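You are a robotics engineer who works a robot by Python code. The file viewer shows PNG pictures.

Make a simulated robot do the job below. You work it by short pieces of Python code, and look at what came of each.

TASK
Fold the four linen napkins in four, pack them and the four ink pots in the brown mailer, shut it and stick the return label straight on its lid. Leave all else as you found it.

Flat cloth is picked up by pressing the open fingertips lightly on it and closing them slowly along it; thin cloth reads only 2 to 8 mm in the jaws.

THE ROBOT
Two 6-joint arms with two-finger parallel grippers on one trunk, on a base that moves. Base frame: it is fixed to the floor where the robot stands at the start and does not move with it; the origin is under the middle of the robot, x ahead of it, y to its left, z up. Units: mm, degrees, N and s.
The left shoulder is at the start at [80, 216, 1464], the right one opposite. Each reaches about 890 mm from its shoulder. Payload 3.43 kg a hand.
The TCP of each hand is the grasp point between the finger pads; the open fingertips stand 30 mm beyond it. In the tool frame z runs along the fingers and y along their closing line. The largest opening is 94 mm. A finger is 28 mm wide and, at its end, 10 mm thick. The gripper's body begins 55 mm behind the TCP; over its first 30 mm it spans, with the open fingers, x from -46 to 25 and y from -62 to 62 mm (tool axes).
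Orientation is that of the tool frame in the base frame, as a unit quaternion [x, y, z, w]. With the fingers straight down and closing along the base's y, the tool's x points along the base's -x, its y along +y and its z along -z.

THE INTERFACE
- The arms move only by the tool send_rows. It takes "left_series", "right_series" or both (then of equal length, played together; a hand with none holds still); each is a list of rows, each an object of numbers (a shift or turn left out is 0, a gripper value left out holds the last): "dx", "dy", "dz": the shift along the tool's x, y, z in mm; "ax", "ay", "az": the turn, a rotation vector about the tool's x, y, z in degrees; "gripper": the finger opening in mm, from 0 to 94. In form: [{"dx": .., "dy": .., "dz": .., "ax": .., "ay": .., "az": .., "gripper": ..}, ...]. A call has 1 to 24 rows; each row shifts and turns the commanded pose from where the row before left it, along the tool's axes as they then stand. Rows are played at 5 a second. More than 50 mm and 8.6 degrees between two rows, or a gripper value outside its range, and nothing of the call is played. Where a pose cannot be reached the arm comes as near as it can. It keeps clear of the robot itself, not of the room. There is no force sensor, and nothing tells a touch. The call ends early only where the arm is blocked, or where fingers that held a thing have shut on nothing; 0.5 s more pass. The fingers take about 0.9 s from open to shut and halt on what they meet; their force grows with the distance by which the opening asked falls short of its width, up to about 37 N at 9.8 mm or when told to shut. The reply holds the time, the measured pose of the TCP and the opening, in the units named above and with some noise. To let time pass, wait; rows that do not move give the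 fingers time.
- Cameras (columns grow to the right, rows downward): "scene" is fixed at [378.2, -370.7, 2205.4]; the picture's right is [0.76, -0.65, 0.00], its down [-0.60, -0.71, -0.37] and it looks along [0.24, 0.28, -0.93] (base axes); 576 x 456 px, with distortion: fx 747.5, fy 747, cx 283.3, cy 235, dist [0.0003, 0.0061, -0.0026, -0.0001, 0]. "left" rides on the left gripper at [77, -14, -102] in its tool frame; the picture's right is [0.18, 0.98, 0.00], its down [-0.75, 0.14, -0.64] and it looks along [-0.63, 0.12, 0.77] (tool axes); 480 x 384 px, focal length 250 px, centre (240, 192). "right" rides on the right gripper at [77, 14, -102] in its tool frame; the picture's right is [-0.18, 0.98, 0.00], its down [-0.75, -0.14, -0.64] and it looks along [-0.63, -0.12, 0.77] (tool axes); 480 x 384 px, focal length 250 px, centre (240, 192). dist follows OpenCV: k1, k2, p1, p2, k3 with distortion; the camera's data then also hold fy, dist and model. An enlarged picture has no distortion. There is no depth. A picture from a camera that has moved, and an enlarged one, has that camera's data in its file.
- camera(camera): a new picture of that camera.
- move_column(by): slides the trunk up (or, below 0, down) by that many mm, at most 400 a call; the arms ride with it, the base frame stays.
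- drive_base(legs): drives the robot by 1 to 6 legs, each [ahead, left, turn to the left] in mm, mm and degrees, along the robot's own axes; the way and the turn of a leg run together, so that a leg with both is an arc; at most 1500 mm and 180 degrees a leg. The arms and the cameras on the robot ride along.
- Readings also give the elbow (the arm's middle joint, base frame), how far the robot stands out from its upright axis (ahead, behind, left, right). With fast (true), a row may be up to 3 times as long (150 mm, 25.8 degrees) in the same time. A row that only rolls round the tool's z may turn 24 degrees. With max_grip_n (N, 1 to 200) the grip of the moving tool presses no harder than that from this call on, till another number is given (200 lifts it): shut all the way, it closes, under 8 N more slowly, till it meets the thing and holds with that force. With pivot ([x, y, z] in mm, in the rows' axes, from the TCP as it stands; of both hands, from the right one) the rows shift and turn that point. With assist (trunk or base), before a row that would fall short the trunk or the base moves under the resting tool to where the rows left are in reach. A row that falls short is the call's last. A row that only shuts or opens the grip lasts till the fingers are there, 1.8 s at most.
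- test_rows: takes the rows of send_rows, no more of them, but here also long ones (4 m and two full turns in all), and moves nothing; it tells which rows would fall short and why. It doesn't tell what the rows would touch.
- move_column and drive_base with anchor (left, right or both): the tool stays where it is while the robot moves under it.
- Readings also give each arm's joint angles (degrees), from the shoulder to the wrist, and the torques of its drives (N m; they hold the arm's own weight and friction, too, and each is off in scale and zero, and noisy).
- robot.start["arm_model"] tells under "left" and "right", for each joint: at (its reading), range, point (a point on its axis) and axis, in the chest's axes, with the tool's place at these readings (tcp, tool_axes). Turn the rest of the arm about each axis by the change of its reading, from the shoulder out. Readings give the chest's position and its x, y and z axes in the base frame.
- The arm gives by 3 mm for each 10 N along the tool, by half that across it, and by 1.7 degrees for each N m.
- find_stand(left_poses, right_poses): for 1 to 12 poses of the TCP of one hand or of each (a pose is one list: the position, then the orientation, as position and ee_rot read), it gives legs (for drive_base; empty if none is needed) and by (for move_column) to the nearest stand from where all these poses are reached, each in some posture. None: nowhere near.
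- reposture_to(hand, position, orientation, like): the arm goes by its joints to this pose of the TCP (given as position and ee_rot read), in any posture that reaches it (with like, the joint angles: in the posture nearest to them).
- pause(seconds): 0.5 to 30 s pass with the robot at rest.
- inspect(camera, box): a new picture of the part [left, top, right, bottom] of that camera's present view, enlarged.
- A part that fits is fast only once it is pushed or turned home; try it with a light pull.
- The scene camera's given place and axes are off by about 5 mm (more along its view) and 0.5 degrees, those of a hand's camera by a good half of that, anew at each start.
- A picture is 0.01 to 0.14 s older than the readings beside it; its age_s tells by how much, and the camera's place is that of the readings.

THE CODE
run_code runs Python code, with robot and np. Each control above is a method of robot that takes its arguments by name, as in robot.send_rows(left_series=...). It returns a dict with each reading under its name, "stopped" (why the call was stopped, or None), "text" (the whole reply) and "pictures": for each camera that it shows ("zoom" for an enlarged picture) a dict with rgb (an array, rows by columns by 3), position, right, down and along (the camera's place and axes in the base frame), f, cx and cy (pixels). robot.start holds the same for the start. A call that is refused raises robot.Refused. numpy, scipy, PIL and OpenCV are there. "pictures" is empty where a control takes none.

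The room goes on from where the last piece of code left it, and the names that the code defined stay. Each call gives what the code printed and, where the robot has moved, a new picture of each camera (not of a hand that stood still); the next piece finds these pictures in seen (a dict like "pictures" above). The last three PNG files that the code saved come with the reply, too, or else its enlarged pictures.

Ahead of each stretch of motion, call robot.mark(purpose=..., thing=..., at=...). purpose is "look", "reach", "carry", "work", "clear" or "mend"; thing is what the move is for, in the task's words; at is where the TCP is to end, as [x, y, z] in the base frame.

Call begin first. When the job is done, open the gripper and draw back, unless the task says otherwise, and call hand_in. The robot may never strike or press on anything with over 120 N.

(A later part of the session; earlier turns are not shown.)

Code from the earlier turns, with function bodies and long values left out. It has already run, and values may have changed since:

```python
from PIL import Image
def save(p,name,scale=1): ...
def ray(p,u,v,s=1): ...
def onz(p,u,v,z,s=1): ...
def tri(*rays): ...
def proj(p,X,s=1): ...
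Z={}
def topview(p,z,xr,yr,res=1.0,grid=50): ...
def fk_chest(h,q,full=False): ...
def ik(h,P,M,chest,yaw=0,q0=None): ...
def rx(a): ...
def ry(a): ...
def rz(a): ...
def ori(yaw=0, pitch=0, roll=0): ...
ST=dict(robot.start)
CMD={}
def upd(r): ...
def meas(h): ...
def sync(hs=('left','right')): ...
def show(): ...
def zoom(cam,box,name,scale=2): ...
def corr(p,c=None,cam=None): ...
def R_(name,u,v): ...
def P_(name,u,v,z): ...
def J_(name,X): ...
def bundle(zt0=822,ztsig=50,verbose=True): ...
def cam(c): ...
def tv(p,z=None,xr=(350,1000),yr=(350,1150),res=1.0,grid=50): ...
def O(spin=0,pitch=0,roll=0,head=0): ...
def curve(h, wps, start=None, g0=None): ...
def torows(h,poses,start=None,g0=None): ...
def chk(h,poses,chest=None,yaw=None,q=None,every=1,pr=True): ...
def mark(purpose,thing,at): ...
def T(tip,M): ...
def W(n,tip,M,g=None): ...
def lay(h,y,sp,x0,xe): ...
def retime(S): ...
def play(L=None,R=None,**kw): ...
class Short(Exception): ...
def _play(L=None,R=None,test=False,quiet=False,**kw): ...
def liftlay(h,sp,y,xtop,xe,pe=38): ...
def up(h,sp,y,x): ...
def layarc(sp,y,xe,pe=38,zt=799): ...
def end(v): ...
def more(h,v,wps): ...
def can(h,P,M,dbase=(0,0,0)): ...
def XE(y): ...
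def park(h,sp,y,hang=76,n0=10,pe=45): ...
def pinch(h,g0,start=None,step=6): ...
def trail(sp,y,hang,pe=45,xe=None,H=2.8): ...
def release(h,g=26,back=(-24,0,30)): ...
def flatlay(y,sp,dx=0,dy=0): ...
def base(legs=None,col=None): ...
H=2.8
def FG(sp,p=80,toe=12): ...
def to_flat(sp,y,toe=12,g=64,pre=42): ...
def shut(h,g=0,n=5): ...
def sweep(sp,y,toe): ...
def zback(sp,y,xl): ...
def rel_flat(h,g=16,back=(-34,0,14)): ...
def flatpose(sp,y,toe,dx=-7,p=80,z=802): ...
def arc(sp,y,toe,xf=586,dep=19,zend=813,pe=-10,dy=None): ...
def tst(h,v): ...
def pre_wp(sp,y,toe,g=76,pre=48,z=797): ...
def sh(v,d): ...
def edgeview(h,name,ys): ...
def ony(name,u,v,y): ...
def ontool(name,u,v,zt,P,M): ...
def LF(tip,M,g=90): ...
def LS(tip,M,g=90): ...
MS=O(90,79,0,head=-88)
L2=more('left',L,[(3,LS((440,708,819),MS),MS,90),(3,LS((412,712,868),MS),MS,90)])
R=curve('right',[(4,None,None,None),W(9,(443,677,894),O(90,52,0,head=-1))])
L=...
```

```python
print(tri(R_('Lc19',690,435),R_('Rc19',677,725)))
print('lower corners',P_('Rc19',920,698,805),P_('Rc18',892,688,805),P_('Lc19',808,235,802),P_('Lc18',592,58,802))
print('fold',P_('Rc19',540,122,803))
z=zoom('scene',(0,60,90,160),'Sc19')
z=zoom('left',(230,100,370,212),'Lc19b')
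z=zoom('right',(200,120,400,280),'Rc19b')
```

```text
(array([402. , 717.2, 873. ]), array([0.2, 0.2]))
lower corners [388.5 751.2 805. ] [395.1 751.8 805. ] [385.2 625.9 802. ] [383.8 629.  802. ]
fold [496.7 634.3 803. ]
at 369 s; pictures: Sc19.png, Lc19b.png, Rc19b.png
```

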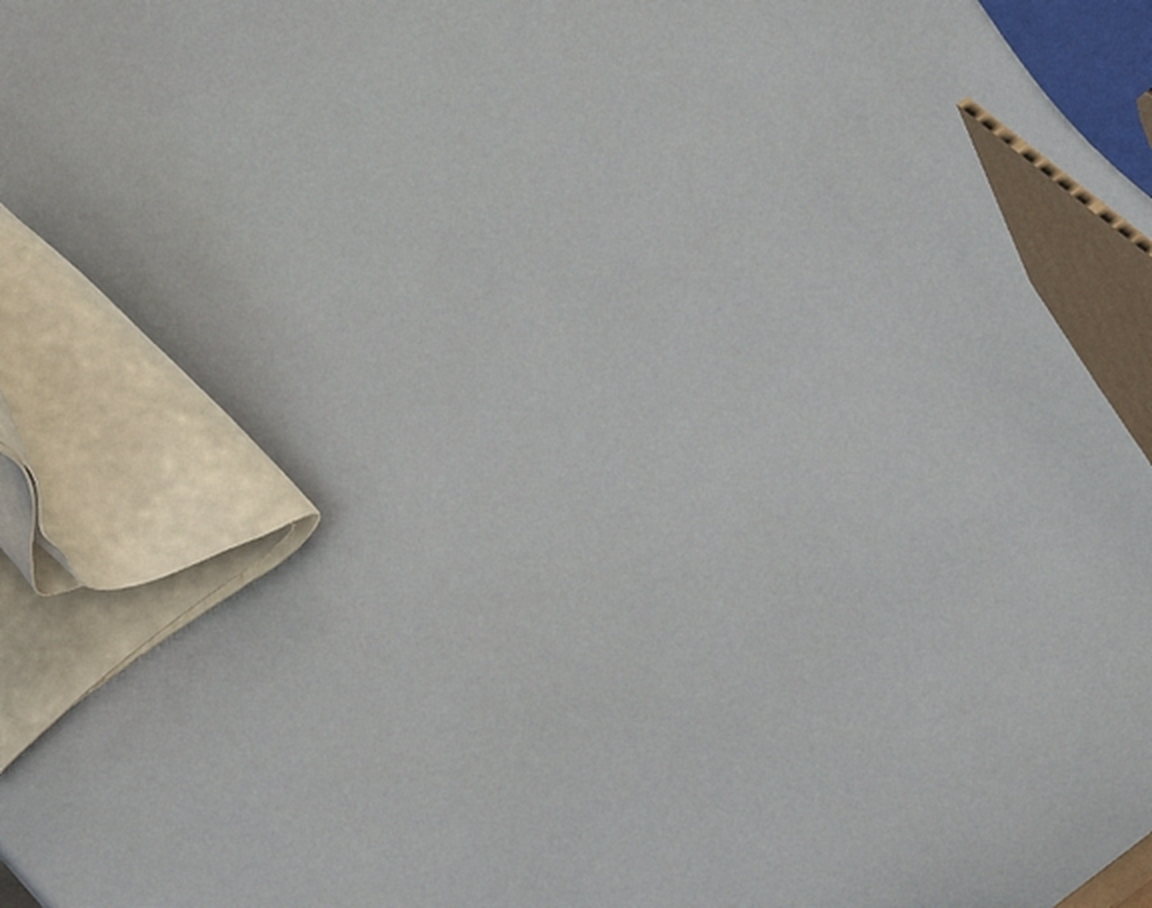

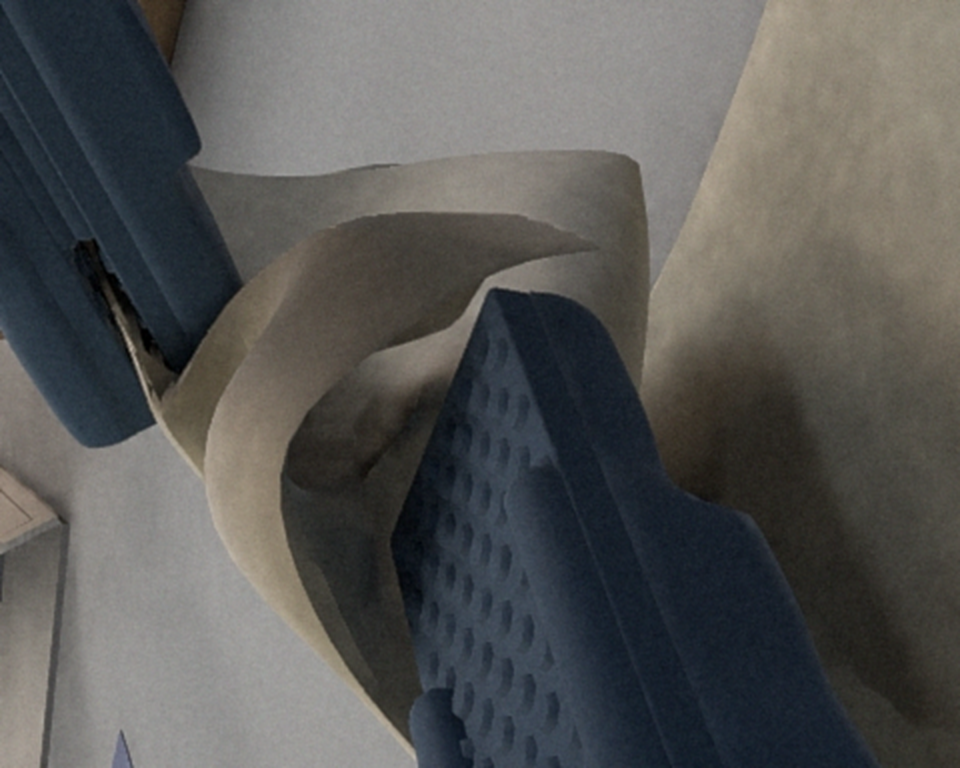

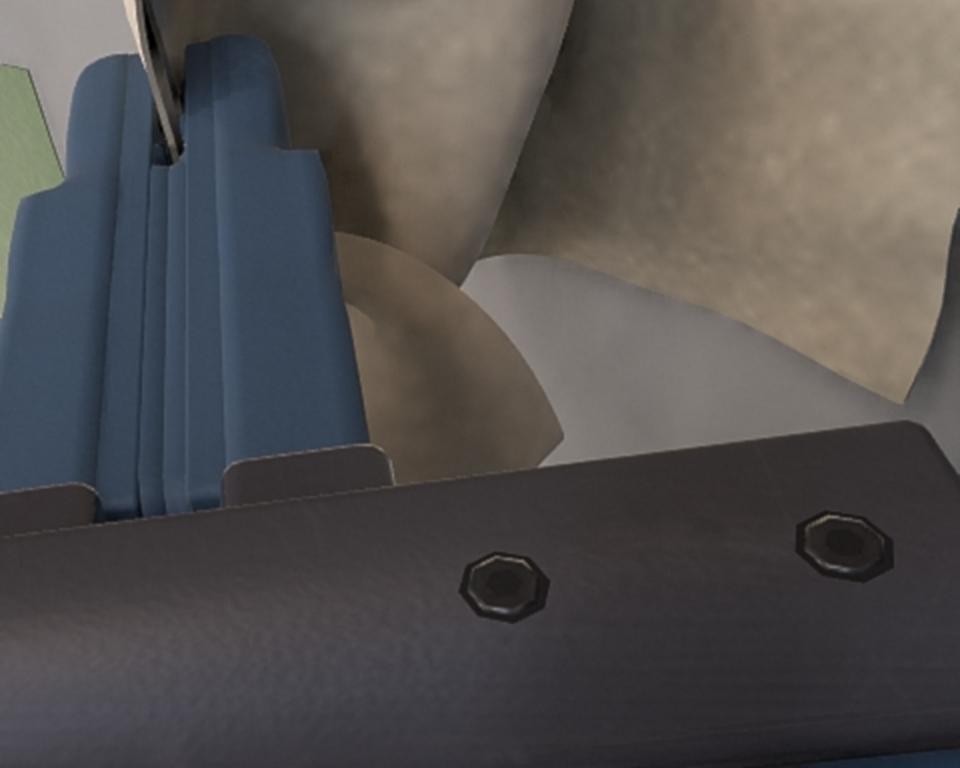

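```python
L=curve('left',[(4,LS((440,745,890),MS,70),MS,70),W(5,(470,830,920),O(60,60,0,head=-70),60),W(8,(480,880,900),O(15,30,0,head=-35),50)])
R=curve('right',[W(3,(470,677,910),O(90,38,0,head=-1)),W(4,(530,676,908),O(90,16,0,head=-1)),W(4,(578,674,876),O(90,2,0,head=-1)),W(5,(604,672,826),O(90,-5,0,head=-1))])
mark('mend','cream napkin',R[-1][0])
play(L,R)
z=zoom('right',(0,0,480,384),'Rc20')
z=zoom('scene',(0,30,120,150),'Sc20')
```

```text
left [467.2 887.9 925.7] err [-0.5 -0.7 -0.3] rot [0.3 0.1 0.2] gap 50.8 q [-16.4   0.7   0.  108.4   9.5 -80.6  -2.8] tq [-0.29, 10.19, -0.24, 6.45, 0.31, 0.69, -0.13]
right [606.5 670.1 855.1] err [-0.1 -1.9 -0.8] rot [-0.1  0.1  0.1] gap 2.0 q [ -5.4  44.9   0.   32.3   0.4 -82.3 -83.7] tq [-0.14, 18.78, -0.71, 5.74, 0.03, -0.11, -0.08]
t 373.0 base [-35.4, 833.8, -0.3] chest [-36.0, 832.9, 1396.0] stopped None
at 373 s; pictures: scene, right, left, Rc20.png, Sc20.png
```

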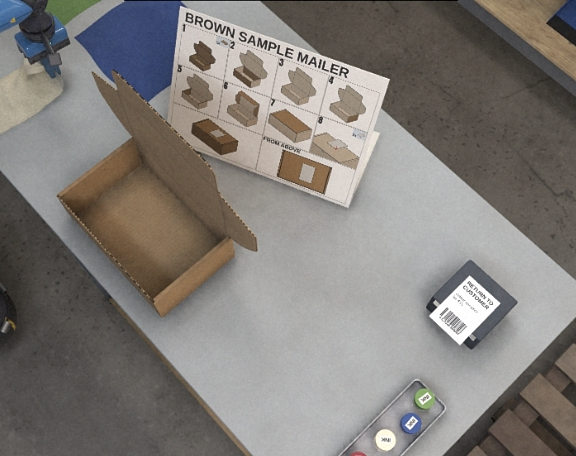

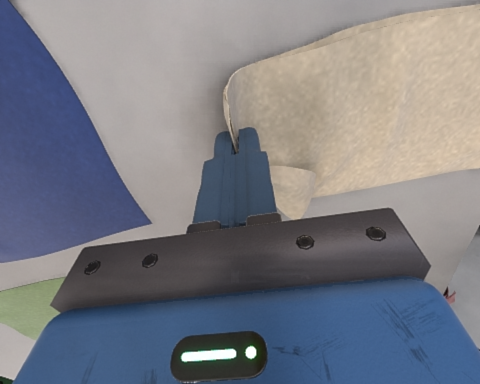

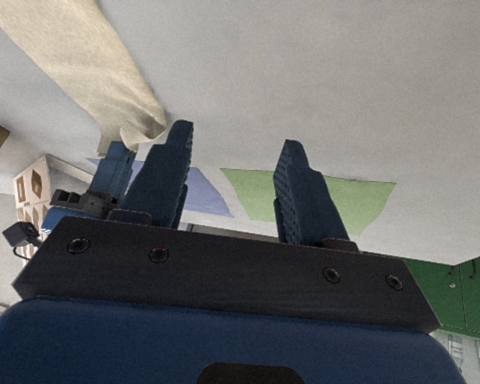

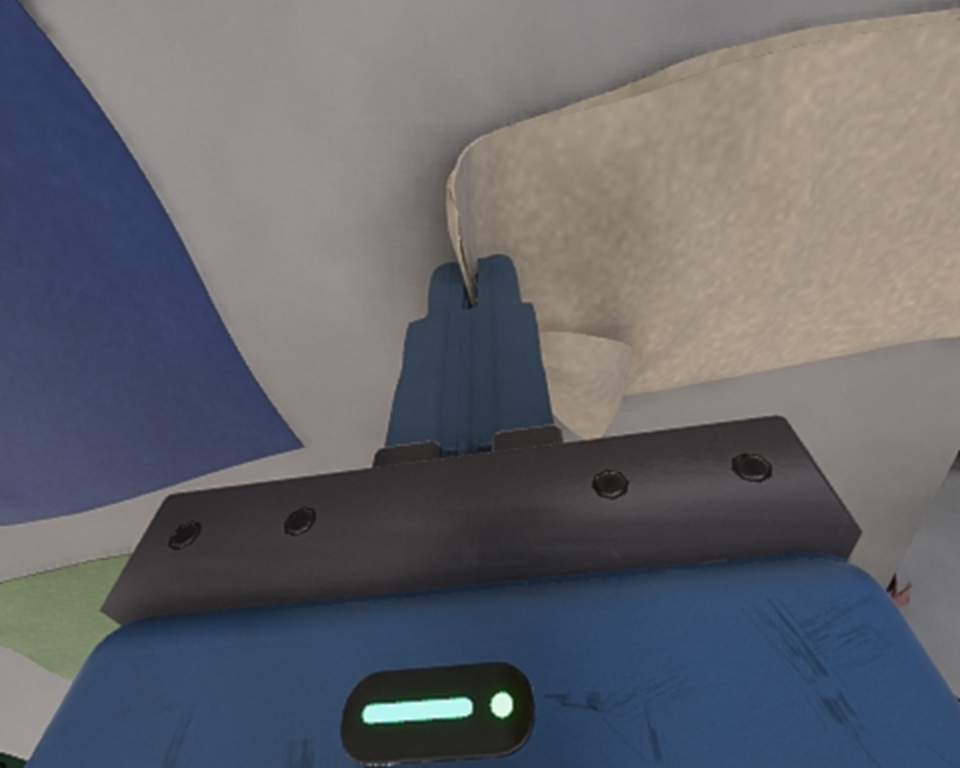

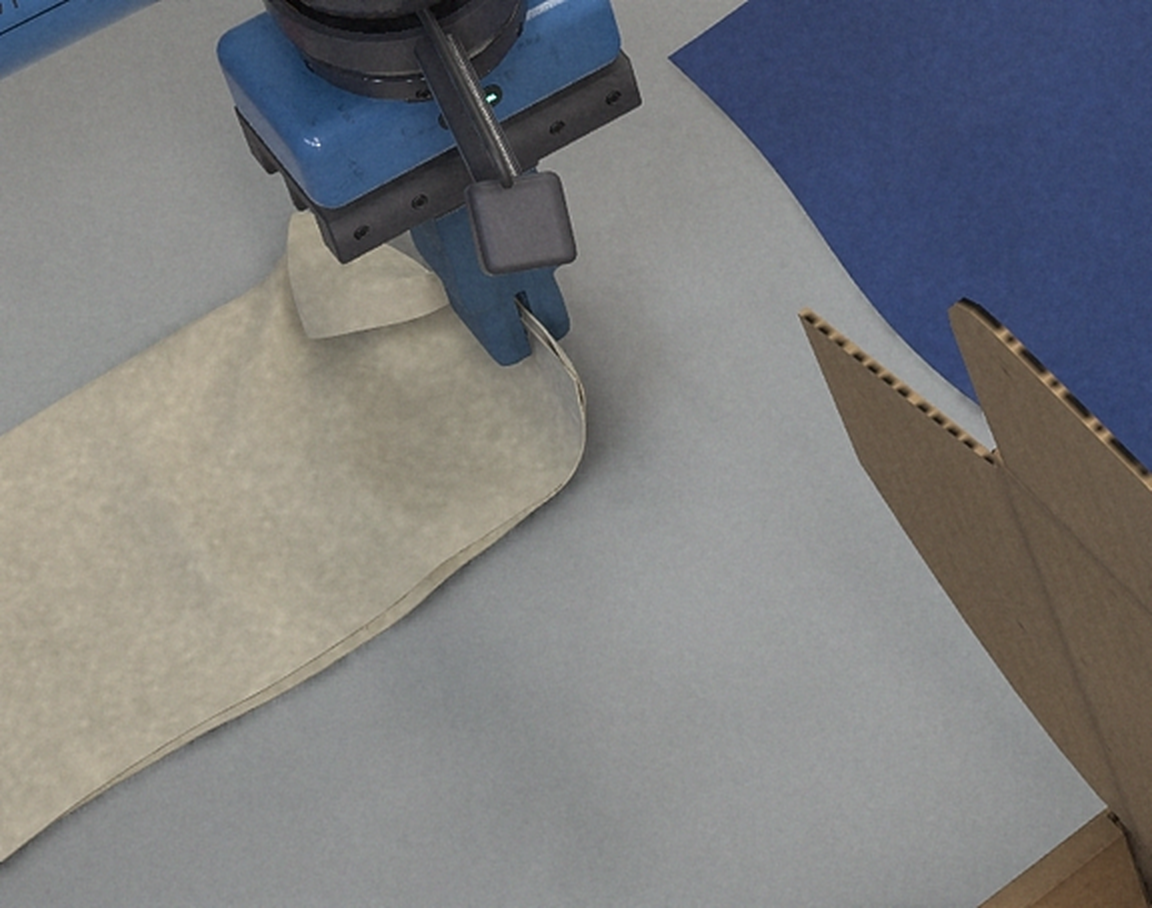

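```python
P,M=CMD['right']
R=[(P+[0,0,-1],M,14.),(P+[0,0,-3],M,28.),(P+[0,0,-6],M,38.),(P+[0,1,-9],M,40.)]
R=more('right',R,[W(4,(615,708,814),O(90,3,0,head=-1),40),W(4,(648,742,815),O(90,12,0,head=-1),40),W(2,(655,750,835),O(90,13,0,head=-1),40)])
mark('mend','cream napkin',(520,700,900))
R=more('right',R,[W(3,(620,735,880),O(90,10,0,head=0),50),W(4,(520,700,880),O(90,3,0,head=0),70)])
play(None,R)
z=zoom('right',(0,0,480,384),'Rc21')
z=zoom('scene',(0,30,120,150),'Sc21')
```

```text
left [467.3 888.  925.9] err [-0.4 -0.6 -0.1] rot [-0.1 -0.2  0.3] gap 50.8 q [-16.6   0.7   0.  108.8   9.1 -80.8  -2.7] tq [-0.95, 10.27, -0.17, 6.69, 0.2, 0.56, -0.01]
right [518.2 698.4 909.8] err [-0.2 -1.6 -0.2] rot [-0.2 -0.1  0. ] gap 69.5 q [ -10.    19.4    0.    86.3   -0.4 -102.8  -80.3] tq [0.02, 13.41, -0.64, 5.83, 0.09, 0.07, -0.12]
t 377.7 base [-35.4, 833.8, -0.3] chest [-35.8, 833.4, 1393.7] stopped None
at 378 s; pictures: scene, right, Rc21.png, Sc21.png
```

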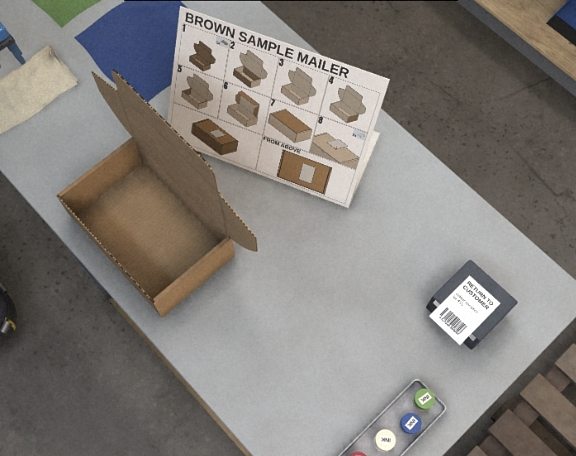

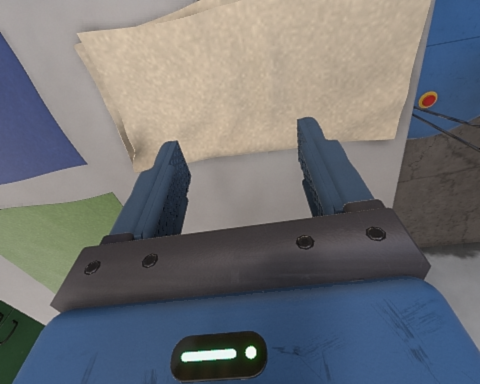

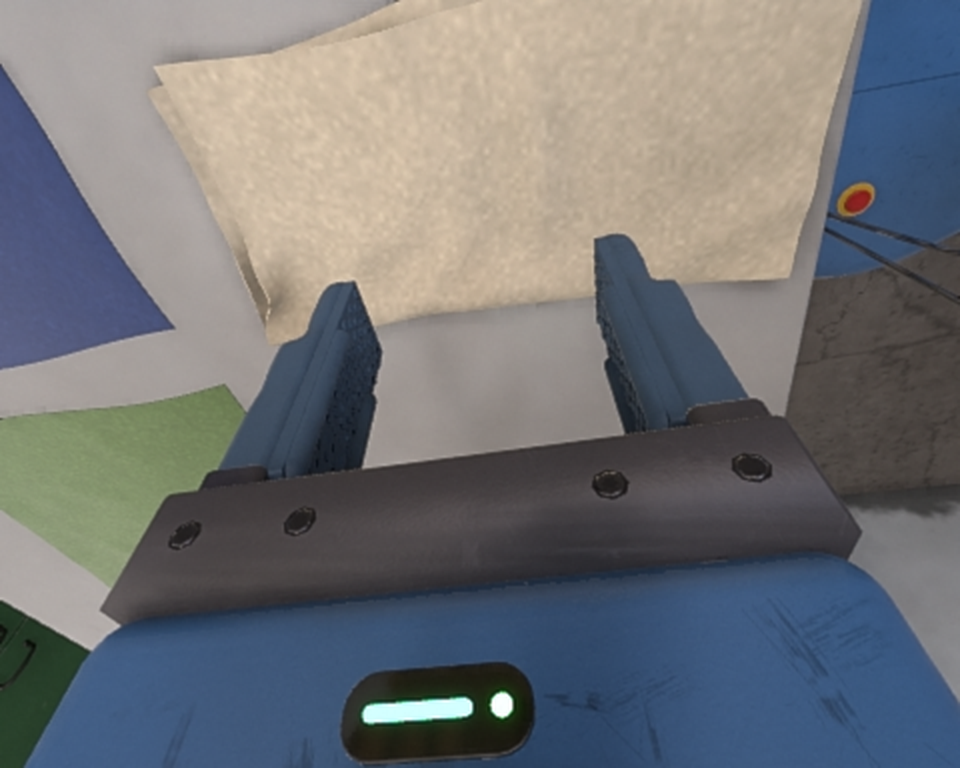

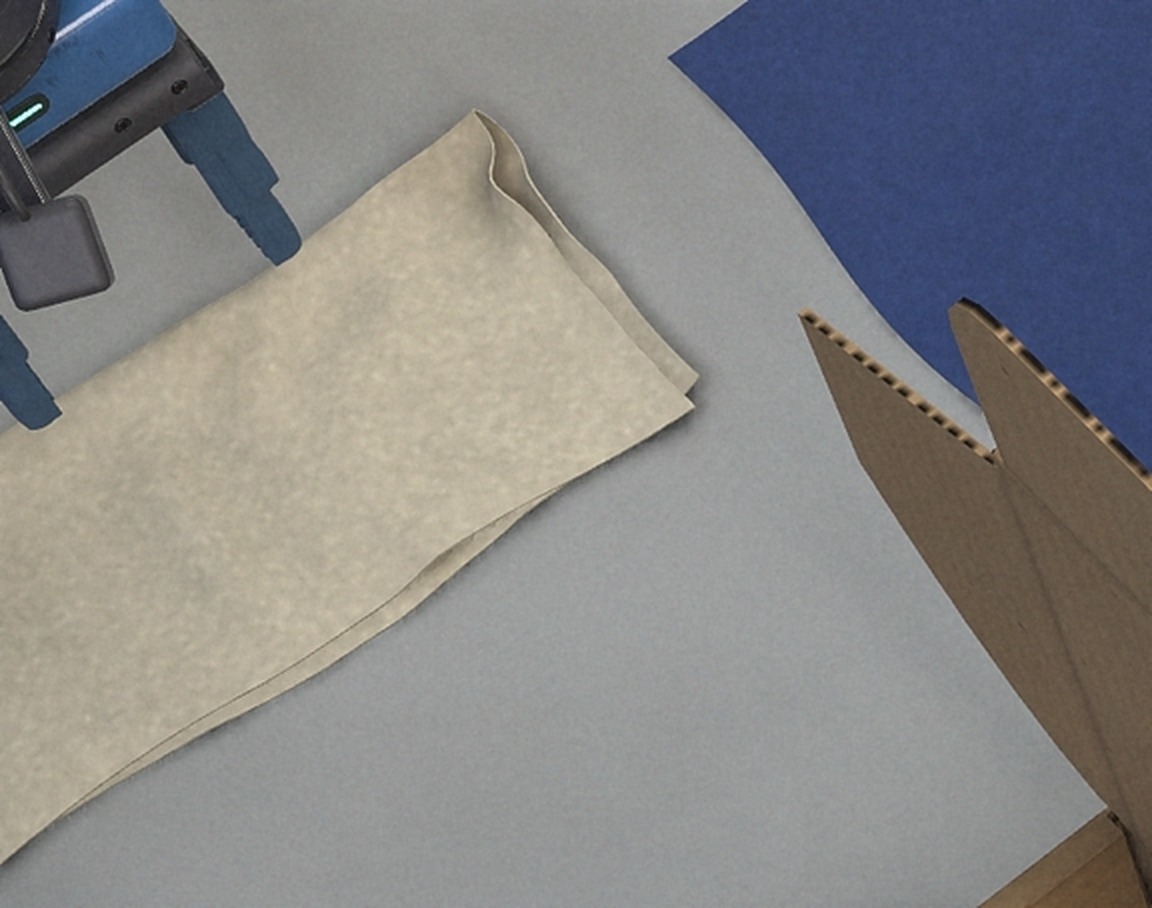

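```python
print('far',P_('Sc21',693,407,803),P_('Sc21',699,375,801),P_('Sc21',476,112,806))
print('farR',P_('Rc21',157,68,803),P_('Rc21',272,345,806))
print('near',P_('Rc21',790,279,805),P_('Rc21',828,140,803),P_('Rc21',860,3,803))
im=tv(Z['Rc21'],803,(340,660),(590,830),0.35,25);Image.fromarray(im).save('t.png')
```

```text
far [630.1 625.5 803. ] [638.  634.9 801. ] [638.2 750.3 806. ]
farR [631.1 627.7 803. ] [643.8 750.2 806. ]
near [392.4 752.9 805. ] [389.3 695.2 803. ] [389.6 653.3 803. ]
at 378 s; pictures: t.png
```

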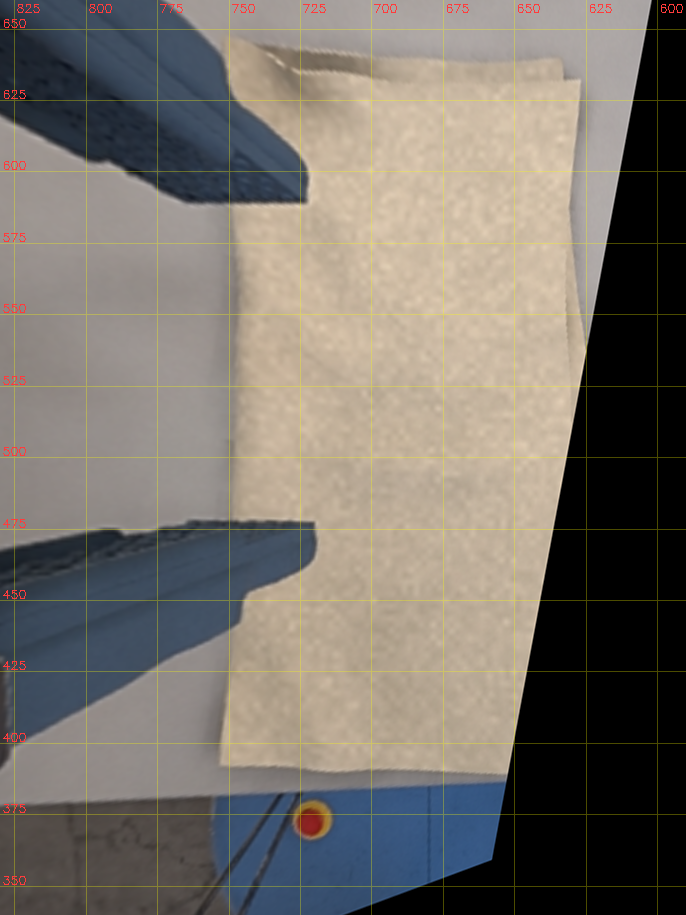

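```python
R=curve('right',[(3,(476,691,850),O(90,0,head=-0.5),70),(3,(470,690,829.5),None,70),(1,(470,690,828.5),None,70)])
mark('work','cream napkin',(433,694,828.5))
R=more('right',R,[(6,(433,694,828.5),O(90,head=H),70),(1,(433,694,830),None,70),W(2,(428,693,824),O(90,3,head=H),70)]+pre_wp(90,689,0,g=72,pre=42,z=799))
chk('right',R)
play(None,R)
edgeview('right','Rc22',(628,660,689,720,752))
z=zoom('scene',(0,30,120,150),'Sc22')
```

```text
right ik err max 0.0 at 22 min [ -43.   -36.    81.7 -110.9 -100.6  -81.7] max [ -9.9  16.4 121.5   0.  -31.2  37.9] end [ -43.   -30.4   85.8 -110.9  -41.9   37.9]
left [467.6 888.  925.8] err [-0.1 -0.6 -0.2] rot [-0.1 -0.1  0.3] gap 50.8 q [-16.6   0.7   0.  108.8   9.  -80.8  -2.7] tq [-0.56, 10.5, -0.85, 5.71, 0.35, 0.52, -0.02]
right [307.2 686.6 805.6] err [-0.6 -1.  -0.1] rot [0.1 0.1 0. ] gap 71.7 q [ -43.2  -30.6    0.    85.8 -110.8  -42.5   38.1] tq [0.3, -2.84, -0.78, 5.29, -0.58, -0.54, -0.13]
t 383.9 base [-35.3, 833.8, -0.3] chest [-35.5, 833.3, 1393.7] stopped None
at 384 s; pictures: scene, right, Rc22.png, Sc22.png
```

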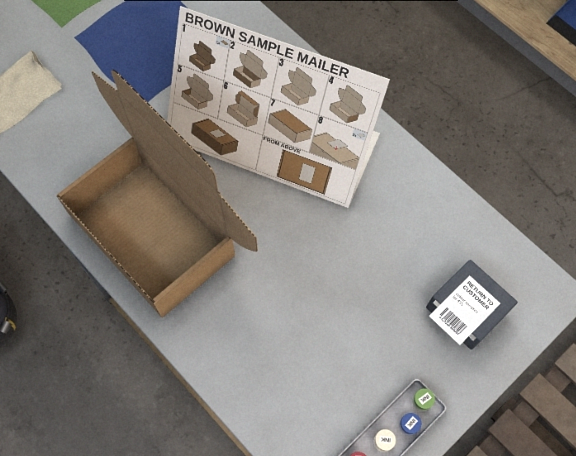

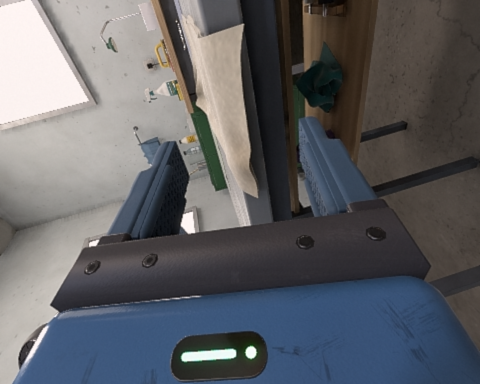

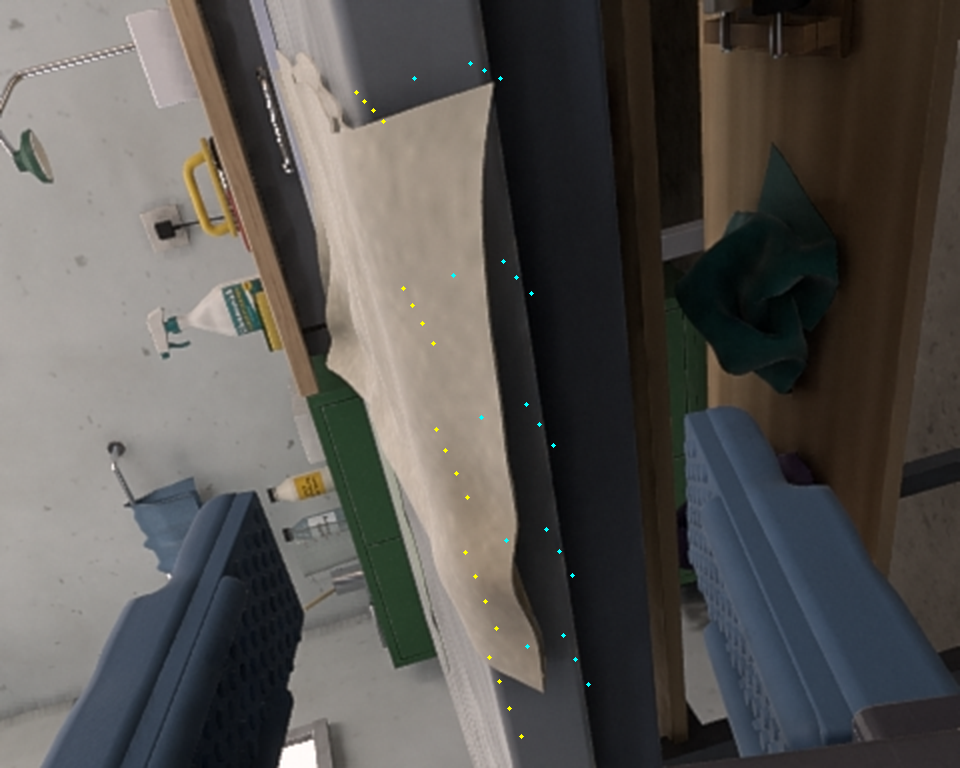

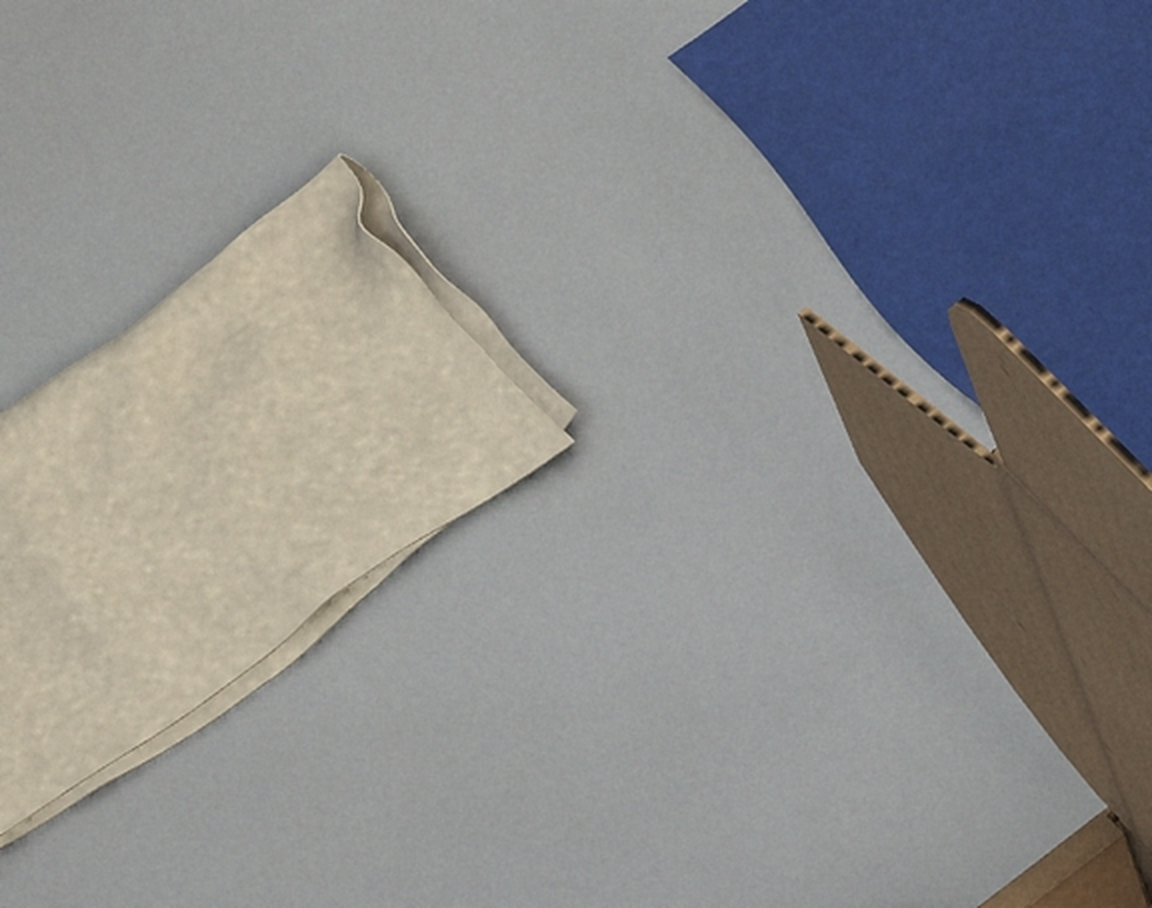

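```python
f=[P_('Sc22',574,441,803),P_('Sc22',577,412,801),P_('Sc22',341,154,806)];print(f)
y=690;xe=XE(y)
R=curve('right',[W(4,(xe-6,y,801),FG(90,80,0),66)])
mark('reach','cream napkin',R[-1][0])
P,M=end(R)
R+=[(P+[0,0,0.3*((i+1)%2)],M,g) for i,g in enumerate([50,34,18,0,0,0,0])]
play(None,R,quiet=True)
z=zoom('right',(110,0,370,220),'Rc23')
gap=ST['right_opening'] if 'right_opening' in ST else None
print([k for k in ST]);show()
```

```text
[array([597. , 638.1, 803. ]), array([603.5, 647.2, 801. ]), array([599.2, 763.4, 806. ])]
['stopped', 'text', 'time', 'left_position', 'left_ee_rot', 'left_finger_gap', 'left_joint angles', 'left_joint torques', 'left_elbow', 'right_position', 'right_ee_rot', 'right_finger_gap', 'right_joint angles', 'right_joint torques', 'right_elbow', 'trunk travel left (down, up)', 'robot x, y, heading', 'stands out', 'chest position', 'chest axes', 'pictures', 'arm_model', "left joints allow a turn about the tool's z of", "right joints allow a turn about the tool's z of", 'left hand out of reach, approached as far as the arm can']
left [467.2 888.  925.9] err [-0.5 -0.6 -0.1] rot [-0.1 -0.1  0.3] gap 50.8 q [-16.6   0.7   0.  108.8   9.  -80.8  -2.7] tq [-0.4, 10.48, -0.74, 6.14, 0.24, 0.51, 0.07]
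right [342.8 688.3 806.6] err [-0.7 -0.3  0.1] rot [ 0.   0.2 -0.2] gap 2.2 q [ -32.4  -26.1    0.    81.8 -124.8  -36.4   46.2] tq [-0.2, -1.7, -0.71, 4.0, -0.28, -0.24, -0.1]
t 387.6 base [-35.3, 833.8, -0.3] chest [-36.1, 833.3, 1393.7] stopped None
at 388 s; pictures: scene, right, Rc23.png
```

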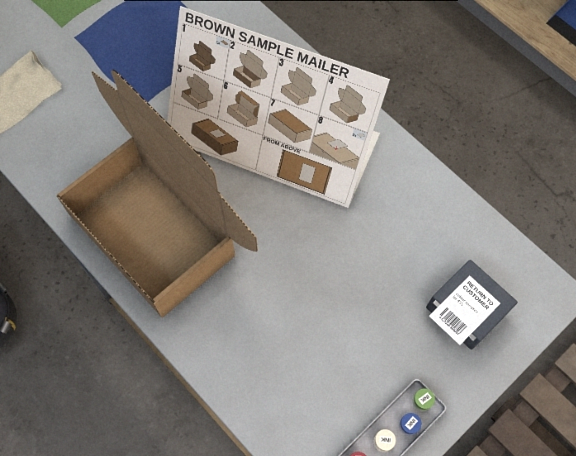

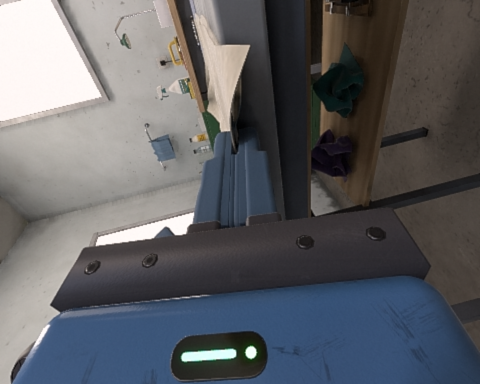

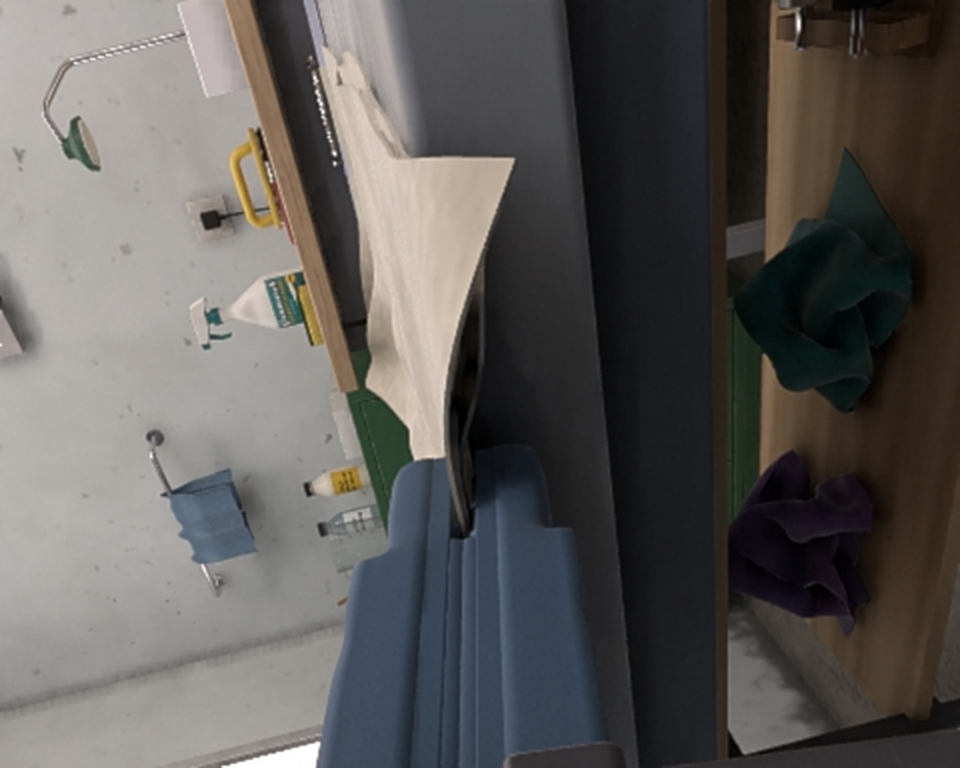

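```python
R=curve('right',arc(90,690,0,xf=602,dep=19,zend=815,pe=-7,dy=14))
mark('work','cream napkin',R[-1][0])
play(None,R)
z=zoom('right',(0,0,480,384),'Rc24')
im=tv(z,806,(420,670),(590,830),0.35,25);Image.fromarray(im).save('t.png')
z=zoom('scene',(0,30,120,150),'Sc24')
```

```text
left [467.6 888.1 925.7] err [-0.1 -0.5 -0.3] rot [-0.1 -0.1  0.3] gap 50.8 q [-16.6   0.7   0.  108.8   9.  -80.8  -2.7] tq [-0.6, 10.72, -0.59, 5.9, 0.39, 0.51, -0.03]
right [582.6 703.4 844.1] err [-0.1 -0.8 -0.7] rot [-0.2  0.2  0.3] gap 2.2 q [ -9.   41.2   0.   37.7   0.5 -86.  -83.8] tq [-0.01, 18.1, -0.79, 4.91, -0.05, -0.02, -0.1]
t 391.7 base [-35.3, 833.8, -0.3] chest [-35.4, 833.5, 1393.7] stopped None
at 392 s; pictures: scene, right, Rc24.png, t.png, Sc24.png
```

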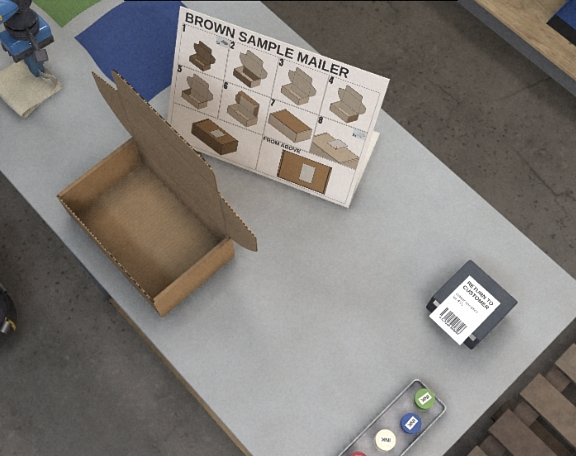

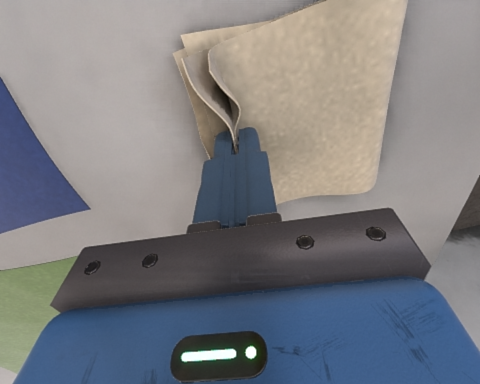

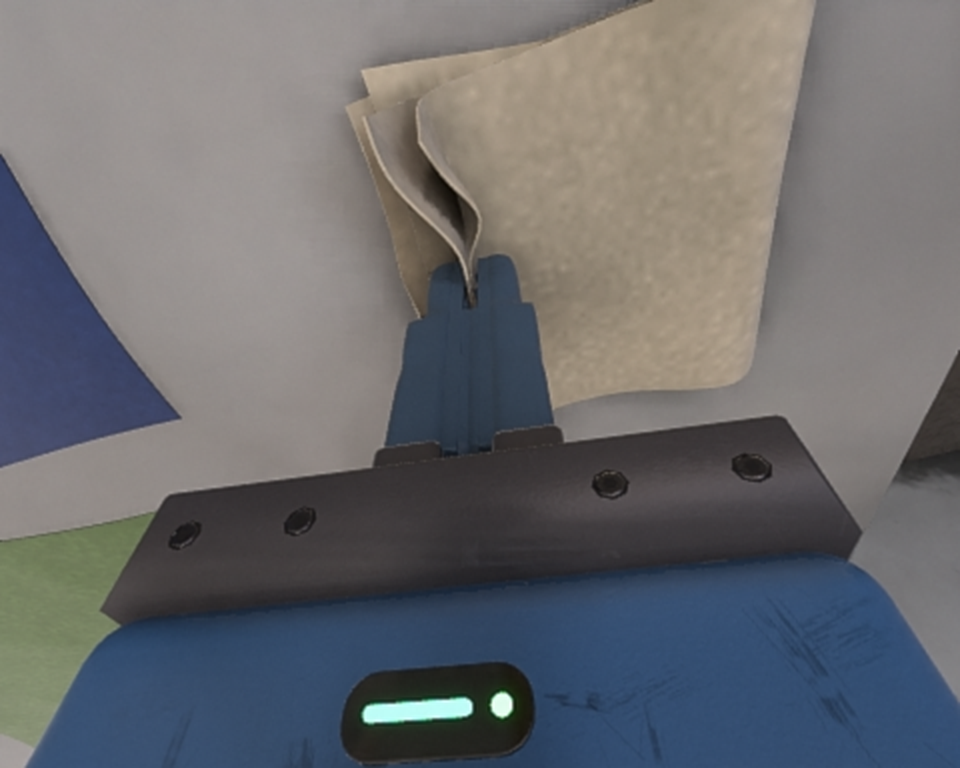

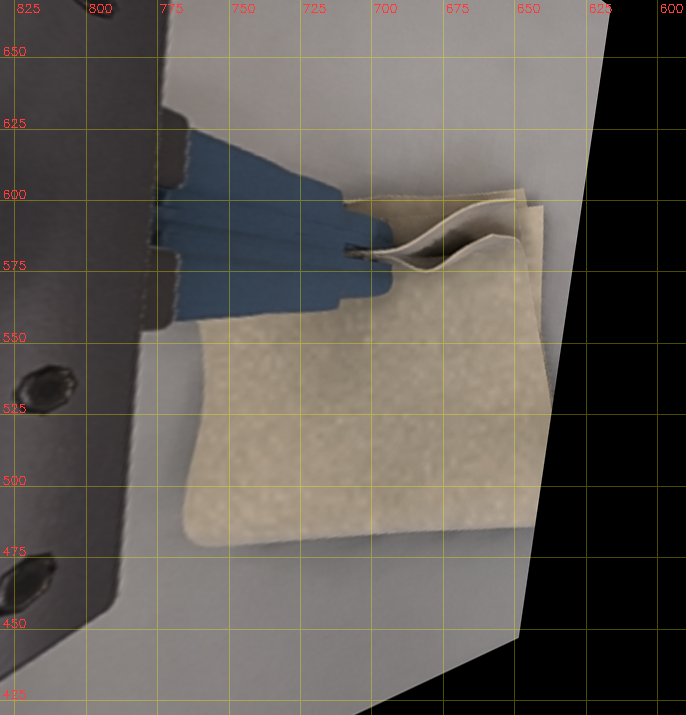

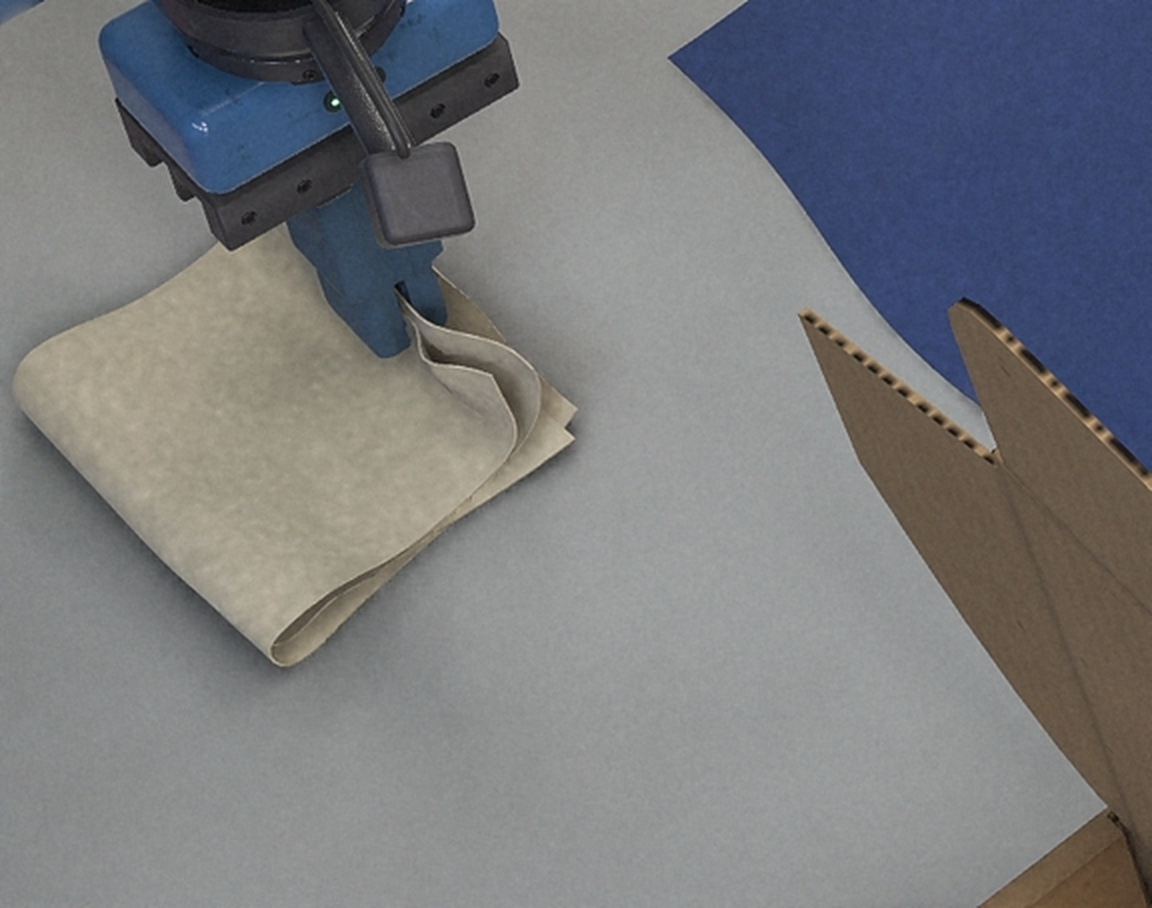

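```python
def letgo(h,sp,toe,hover,g=46):
    P,M=CMD[h];tip=P+30*M[:,2];t=toe*np.sign(sp)
    v=[(P+[0.3,0,0.2],M,14.),(P+[1,0,0.4],M,28.),(P+[3,0,0.8],M,40.),(P+[6,0,2],M,44.)]
    return more(h,v,[W(3,tip+[23,0,20],O(sp,-2,t*.8,head=H),44),W(3,(tip+np.array(hover))/2+[20,0,30],O(sp,0,t*.3,head=H),g),W(3,hover,O(sp,0,0,head=H),g)])
R=letgo('right',90,0,(532,700,848))
mark('clear','cream napkin',R[-1][0])
play(None,R)
z=zoom('right',(0,0,480,384),'Rc25')
im=tv(z,806,(420,670),(590,830),0.35,25);Image.fromarray(im).save('t.png')
z=zoom('scene',(0,30,120,150),'Sc25')
```

```text
left [467.1 887.9 926.1] err [-0.6 -0.7  0.1] rot [-0.1 -0.1  0.3] gap 50.8 q [-16.6   0.7   0.  108.8   9.1 -80.8  -2.7] tq [-0.77, 10.38, -0.42, 6.24, 0.19, 0.55, 0.03]
right [531.6 698.5 877.3] err [-0.4 -1.5 -0.7] rot [-0.2 -0.2  0.2] gap 44.4 q [ -9.5  23.1   0.   74.9   0.2 -98.2 -83.2] tq [0.27, 15.04, -0.65, 5.93, 0.05, 0.01, -0.12]
t 395.5 base [-35.4, 833.8, -0.3] chest [-36.3, 833.1, 1393.7] stopped None
at 396 s; pictures: scene, right, Rc25.png, t.png, Sc25.png
```

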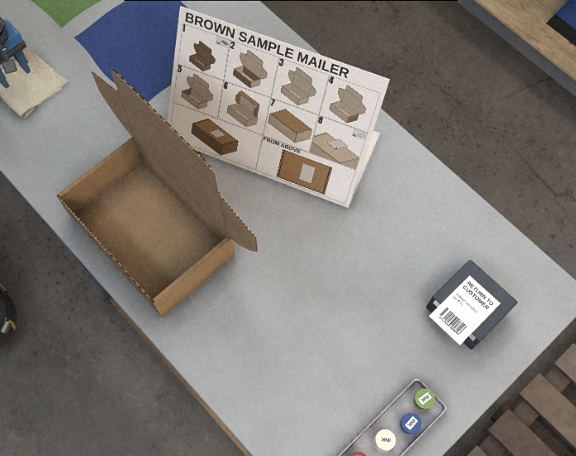

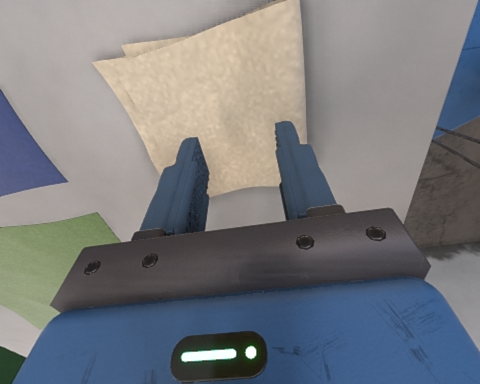

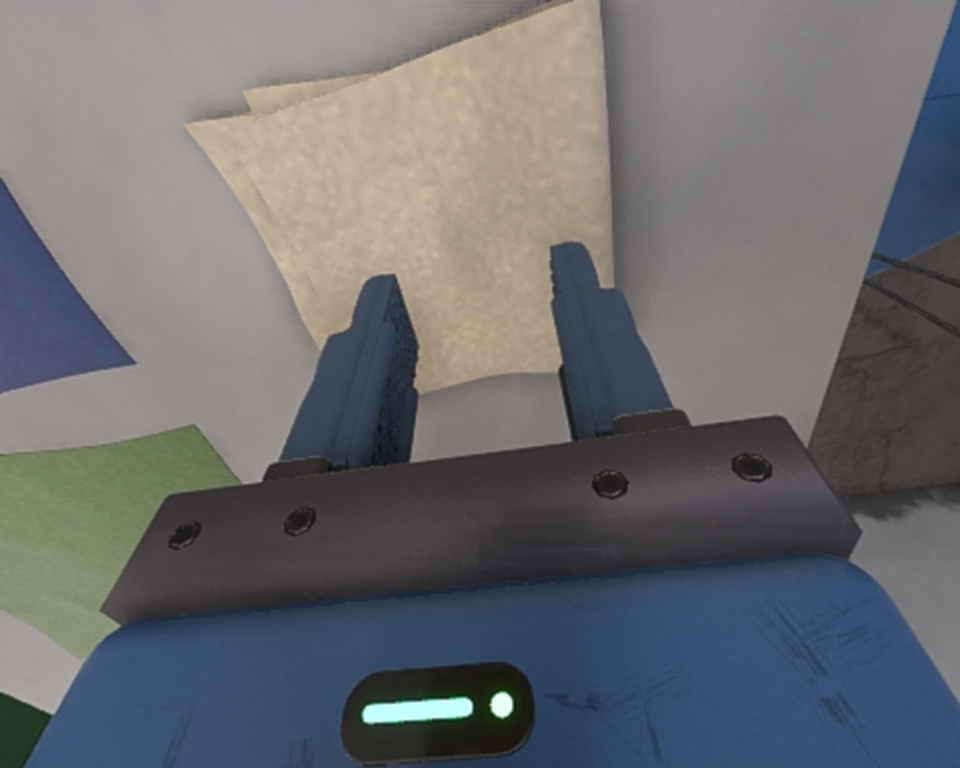

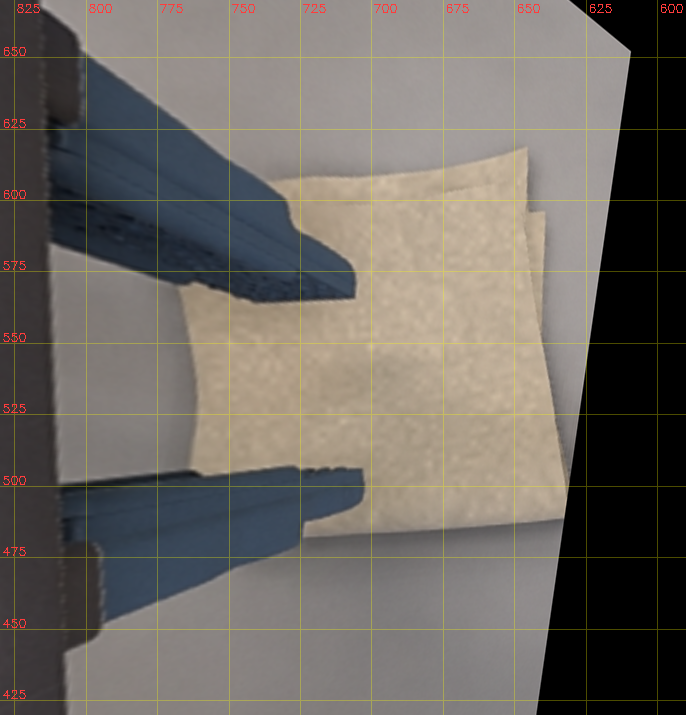

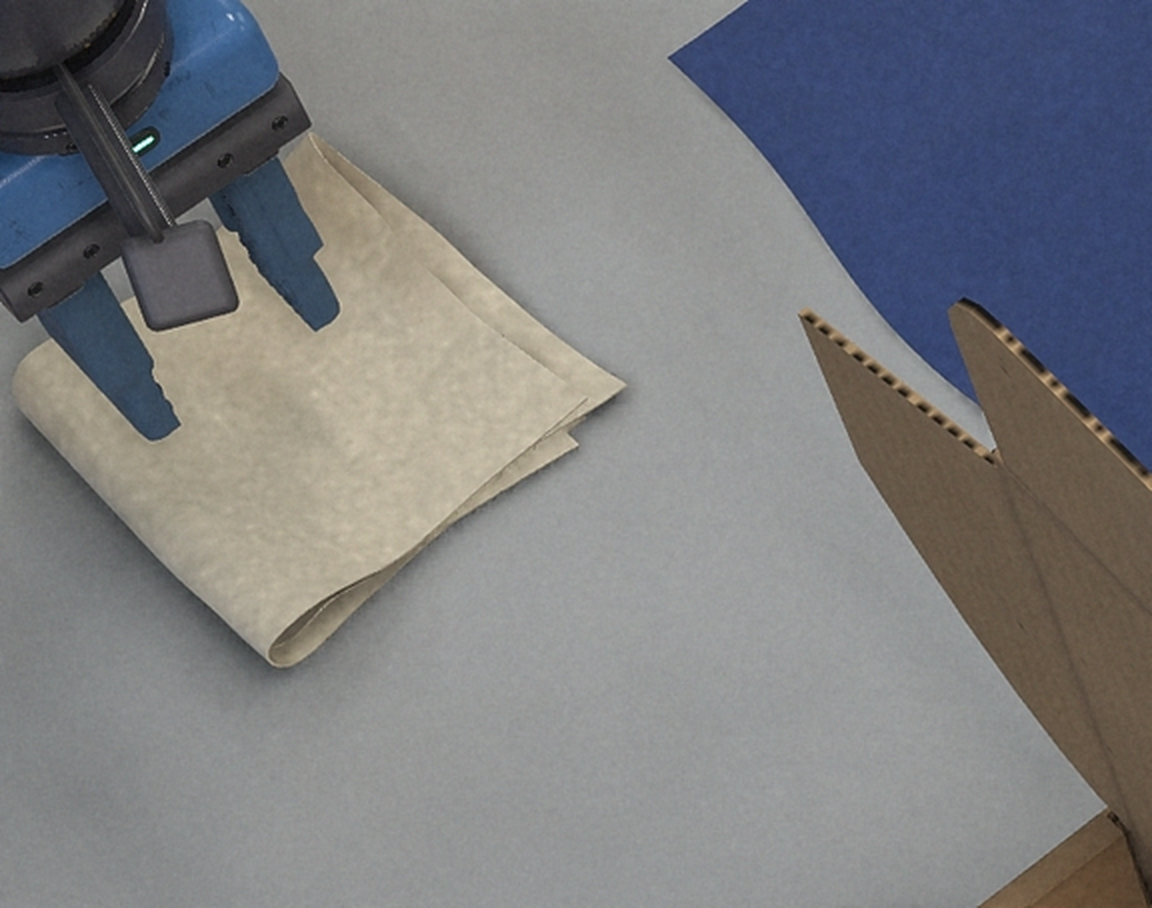

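```python
z0=829.5
R=curve('right',[(3,(532,700,838),O(90,head=H),48),(2,(532,700,z0),None,48),(1,(532,700,z0-0.1),None,48)])
mark('reach','cream napkin',R[-1][0])
play(None,R,quiet=True);print(ST['right_position'])
R=curve('right',[(5,(526,664,z0),O(45,head=H),None),(5,(512,600,z0),O(-10,head=H),None),(5,(488,530,z0),O(-64,head=H),None),(4,(454,502,z0),O(-89,head=H),None),(3,(429,498,z0),O(-90,head=H),None)])
mark('carry','cream napkin',R[-1][0])
play(None,R)
z=zoom('right',(0,0,480,384),'Rc26')
z=zoom('scene',(0,120,96,210),'Sc26')
```

```text
[531.6, 698.8, 832.5]
left [466.9 888.3 926.1] err [-0.8 -0.3  0.1] rot [ 0.  -0.1  0.4] gap 50.8 q [-16.6   0.7   0.  108.8   9.1 -80.8  -2.7] tq [-1.49, 10.57, -0.71, 6.08, 0.29, 0.48, -0.02]
right [430.  497.2 832.6] err [ 1.  -0.8  3.1] rot [-0.2 -0.   0. ] gap 47.4 q [ 17.2   7.7   0.   88.5   0.  -96.2  69.9] tq [0.28, 6.51, -0.76, 3.17, -0.23, -0.2, -0.03]
t 402.8 base [-35.4, 833.8, -0.3] chest [-36.6, 833.7, 1393.6] stopped None
at 403 s; pictures: scene, right, Rc26.png, Sc26.png
```

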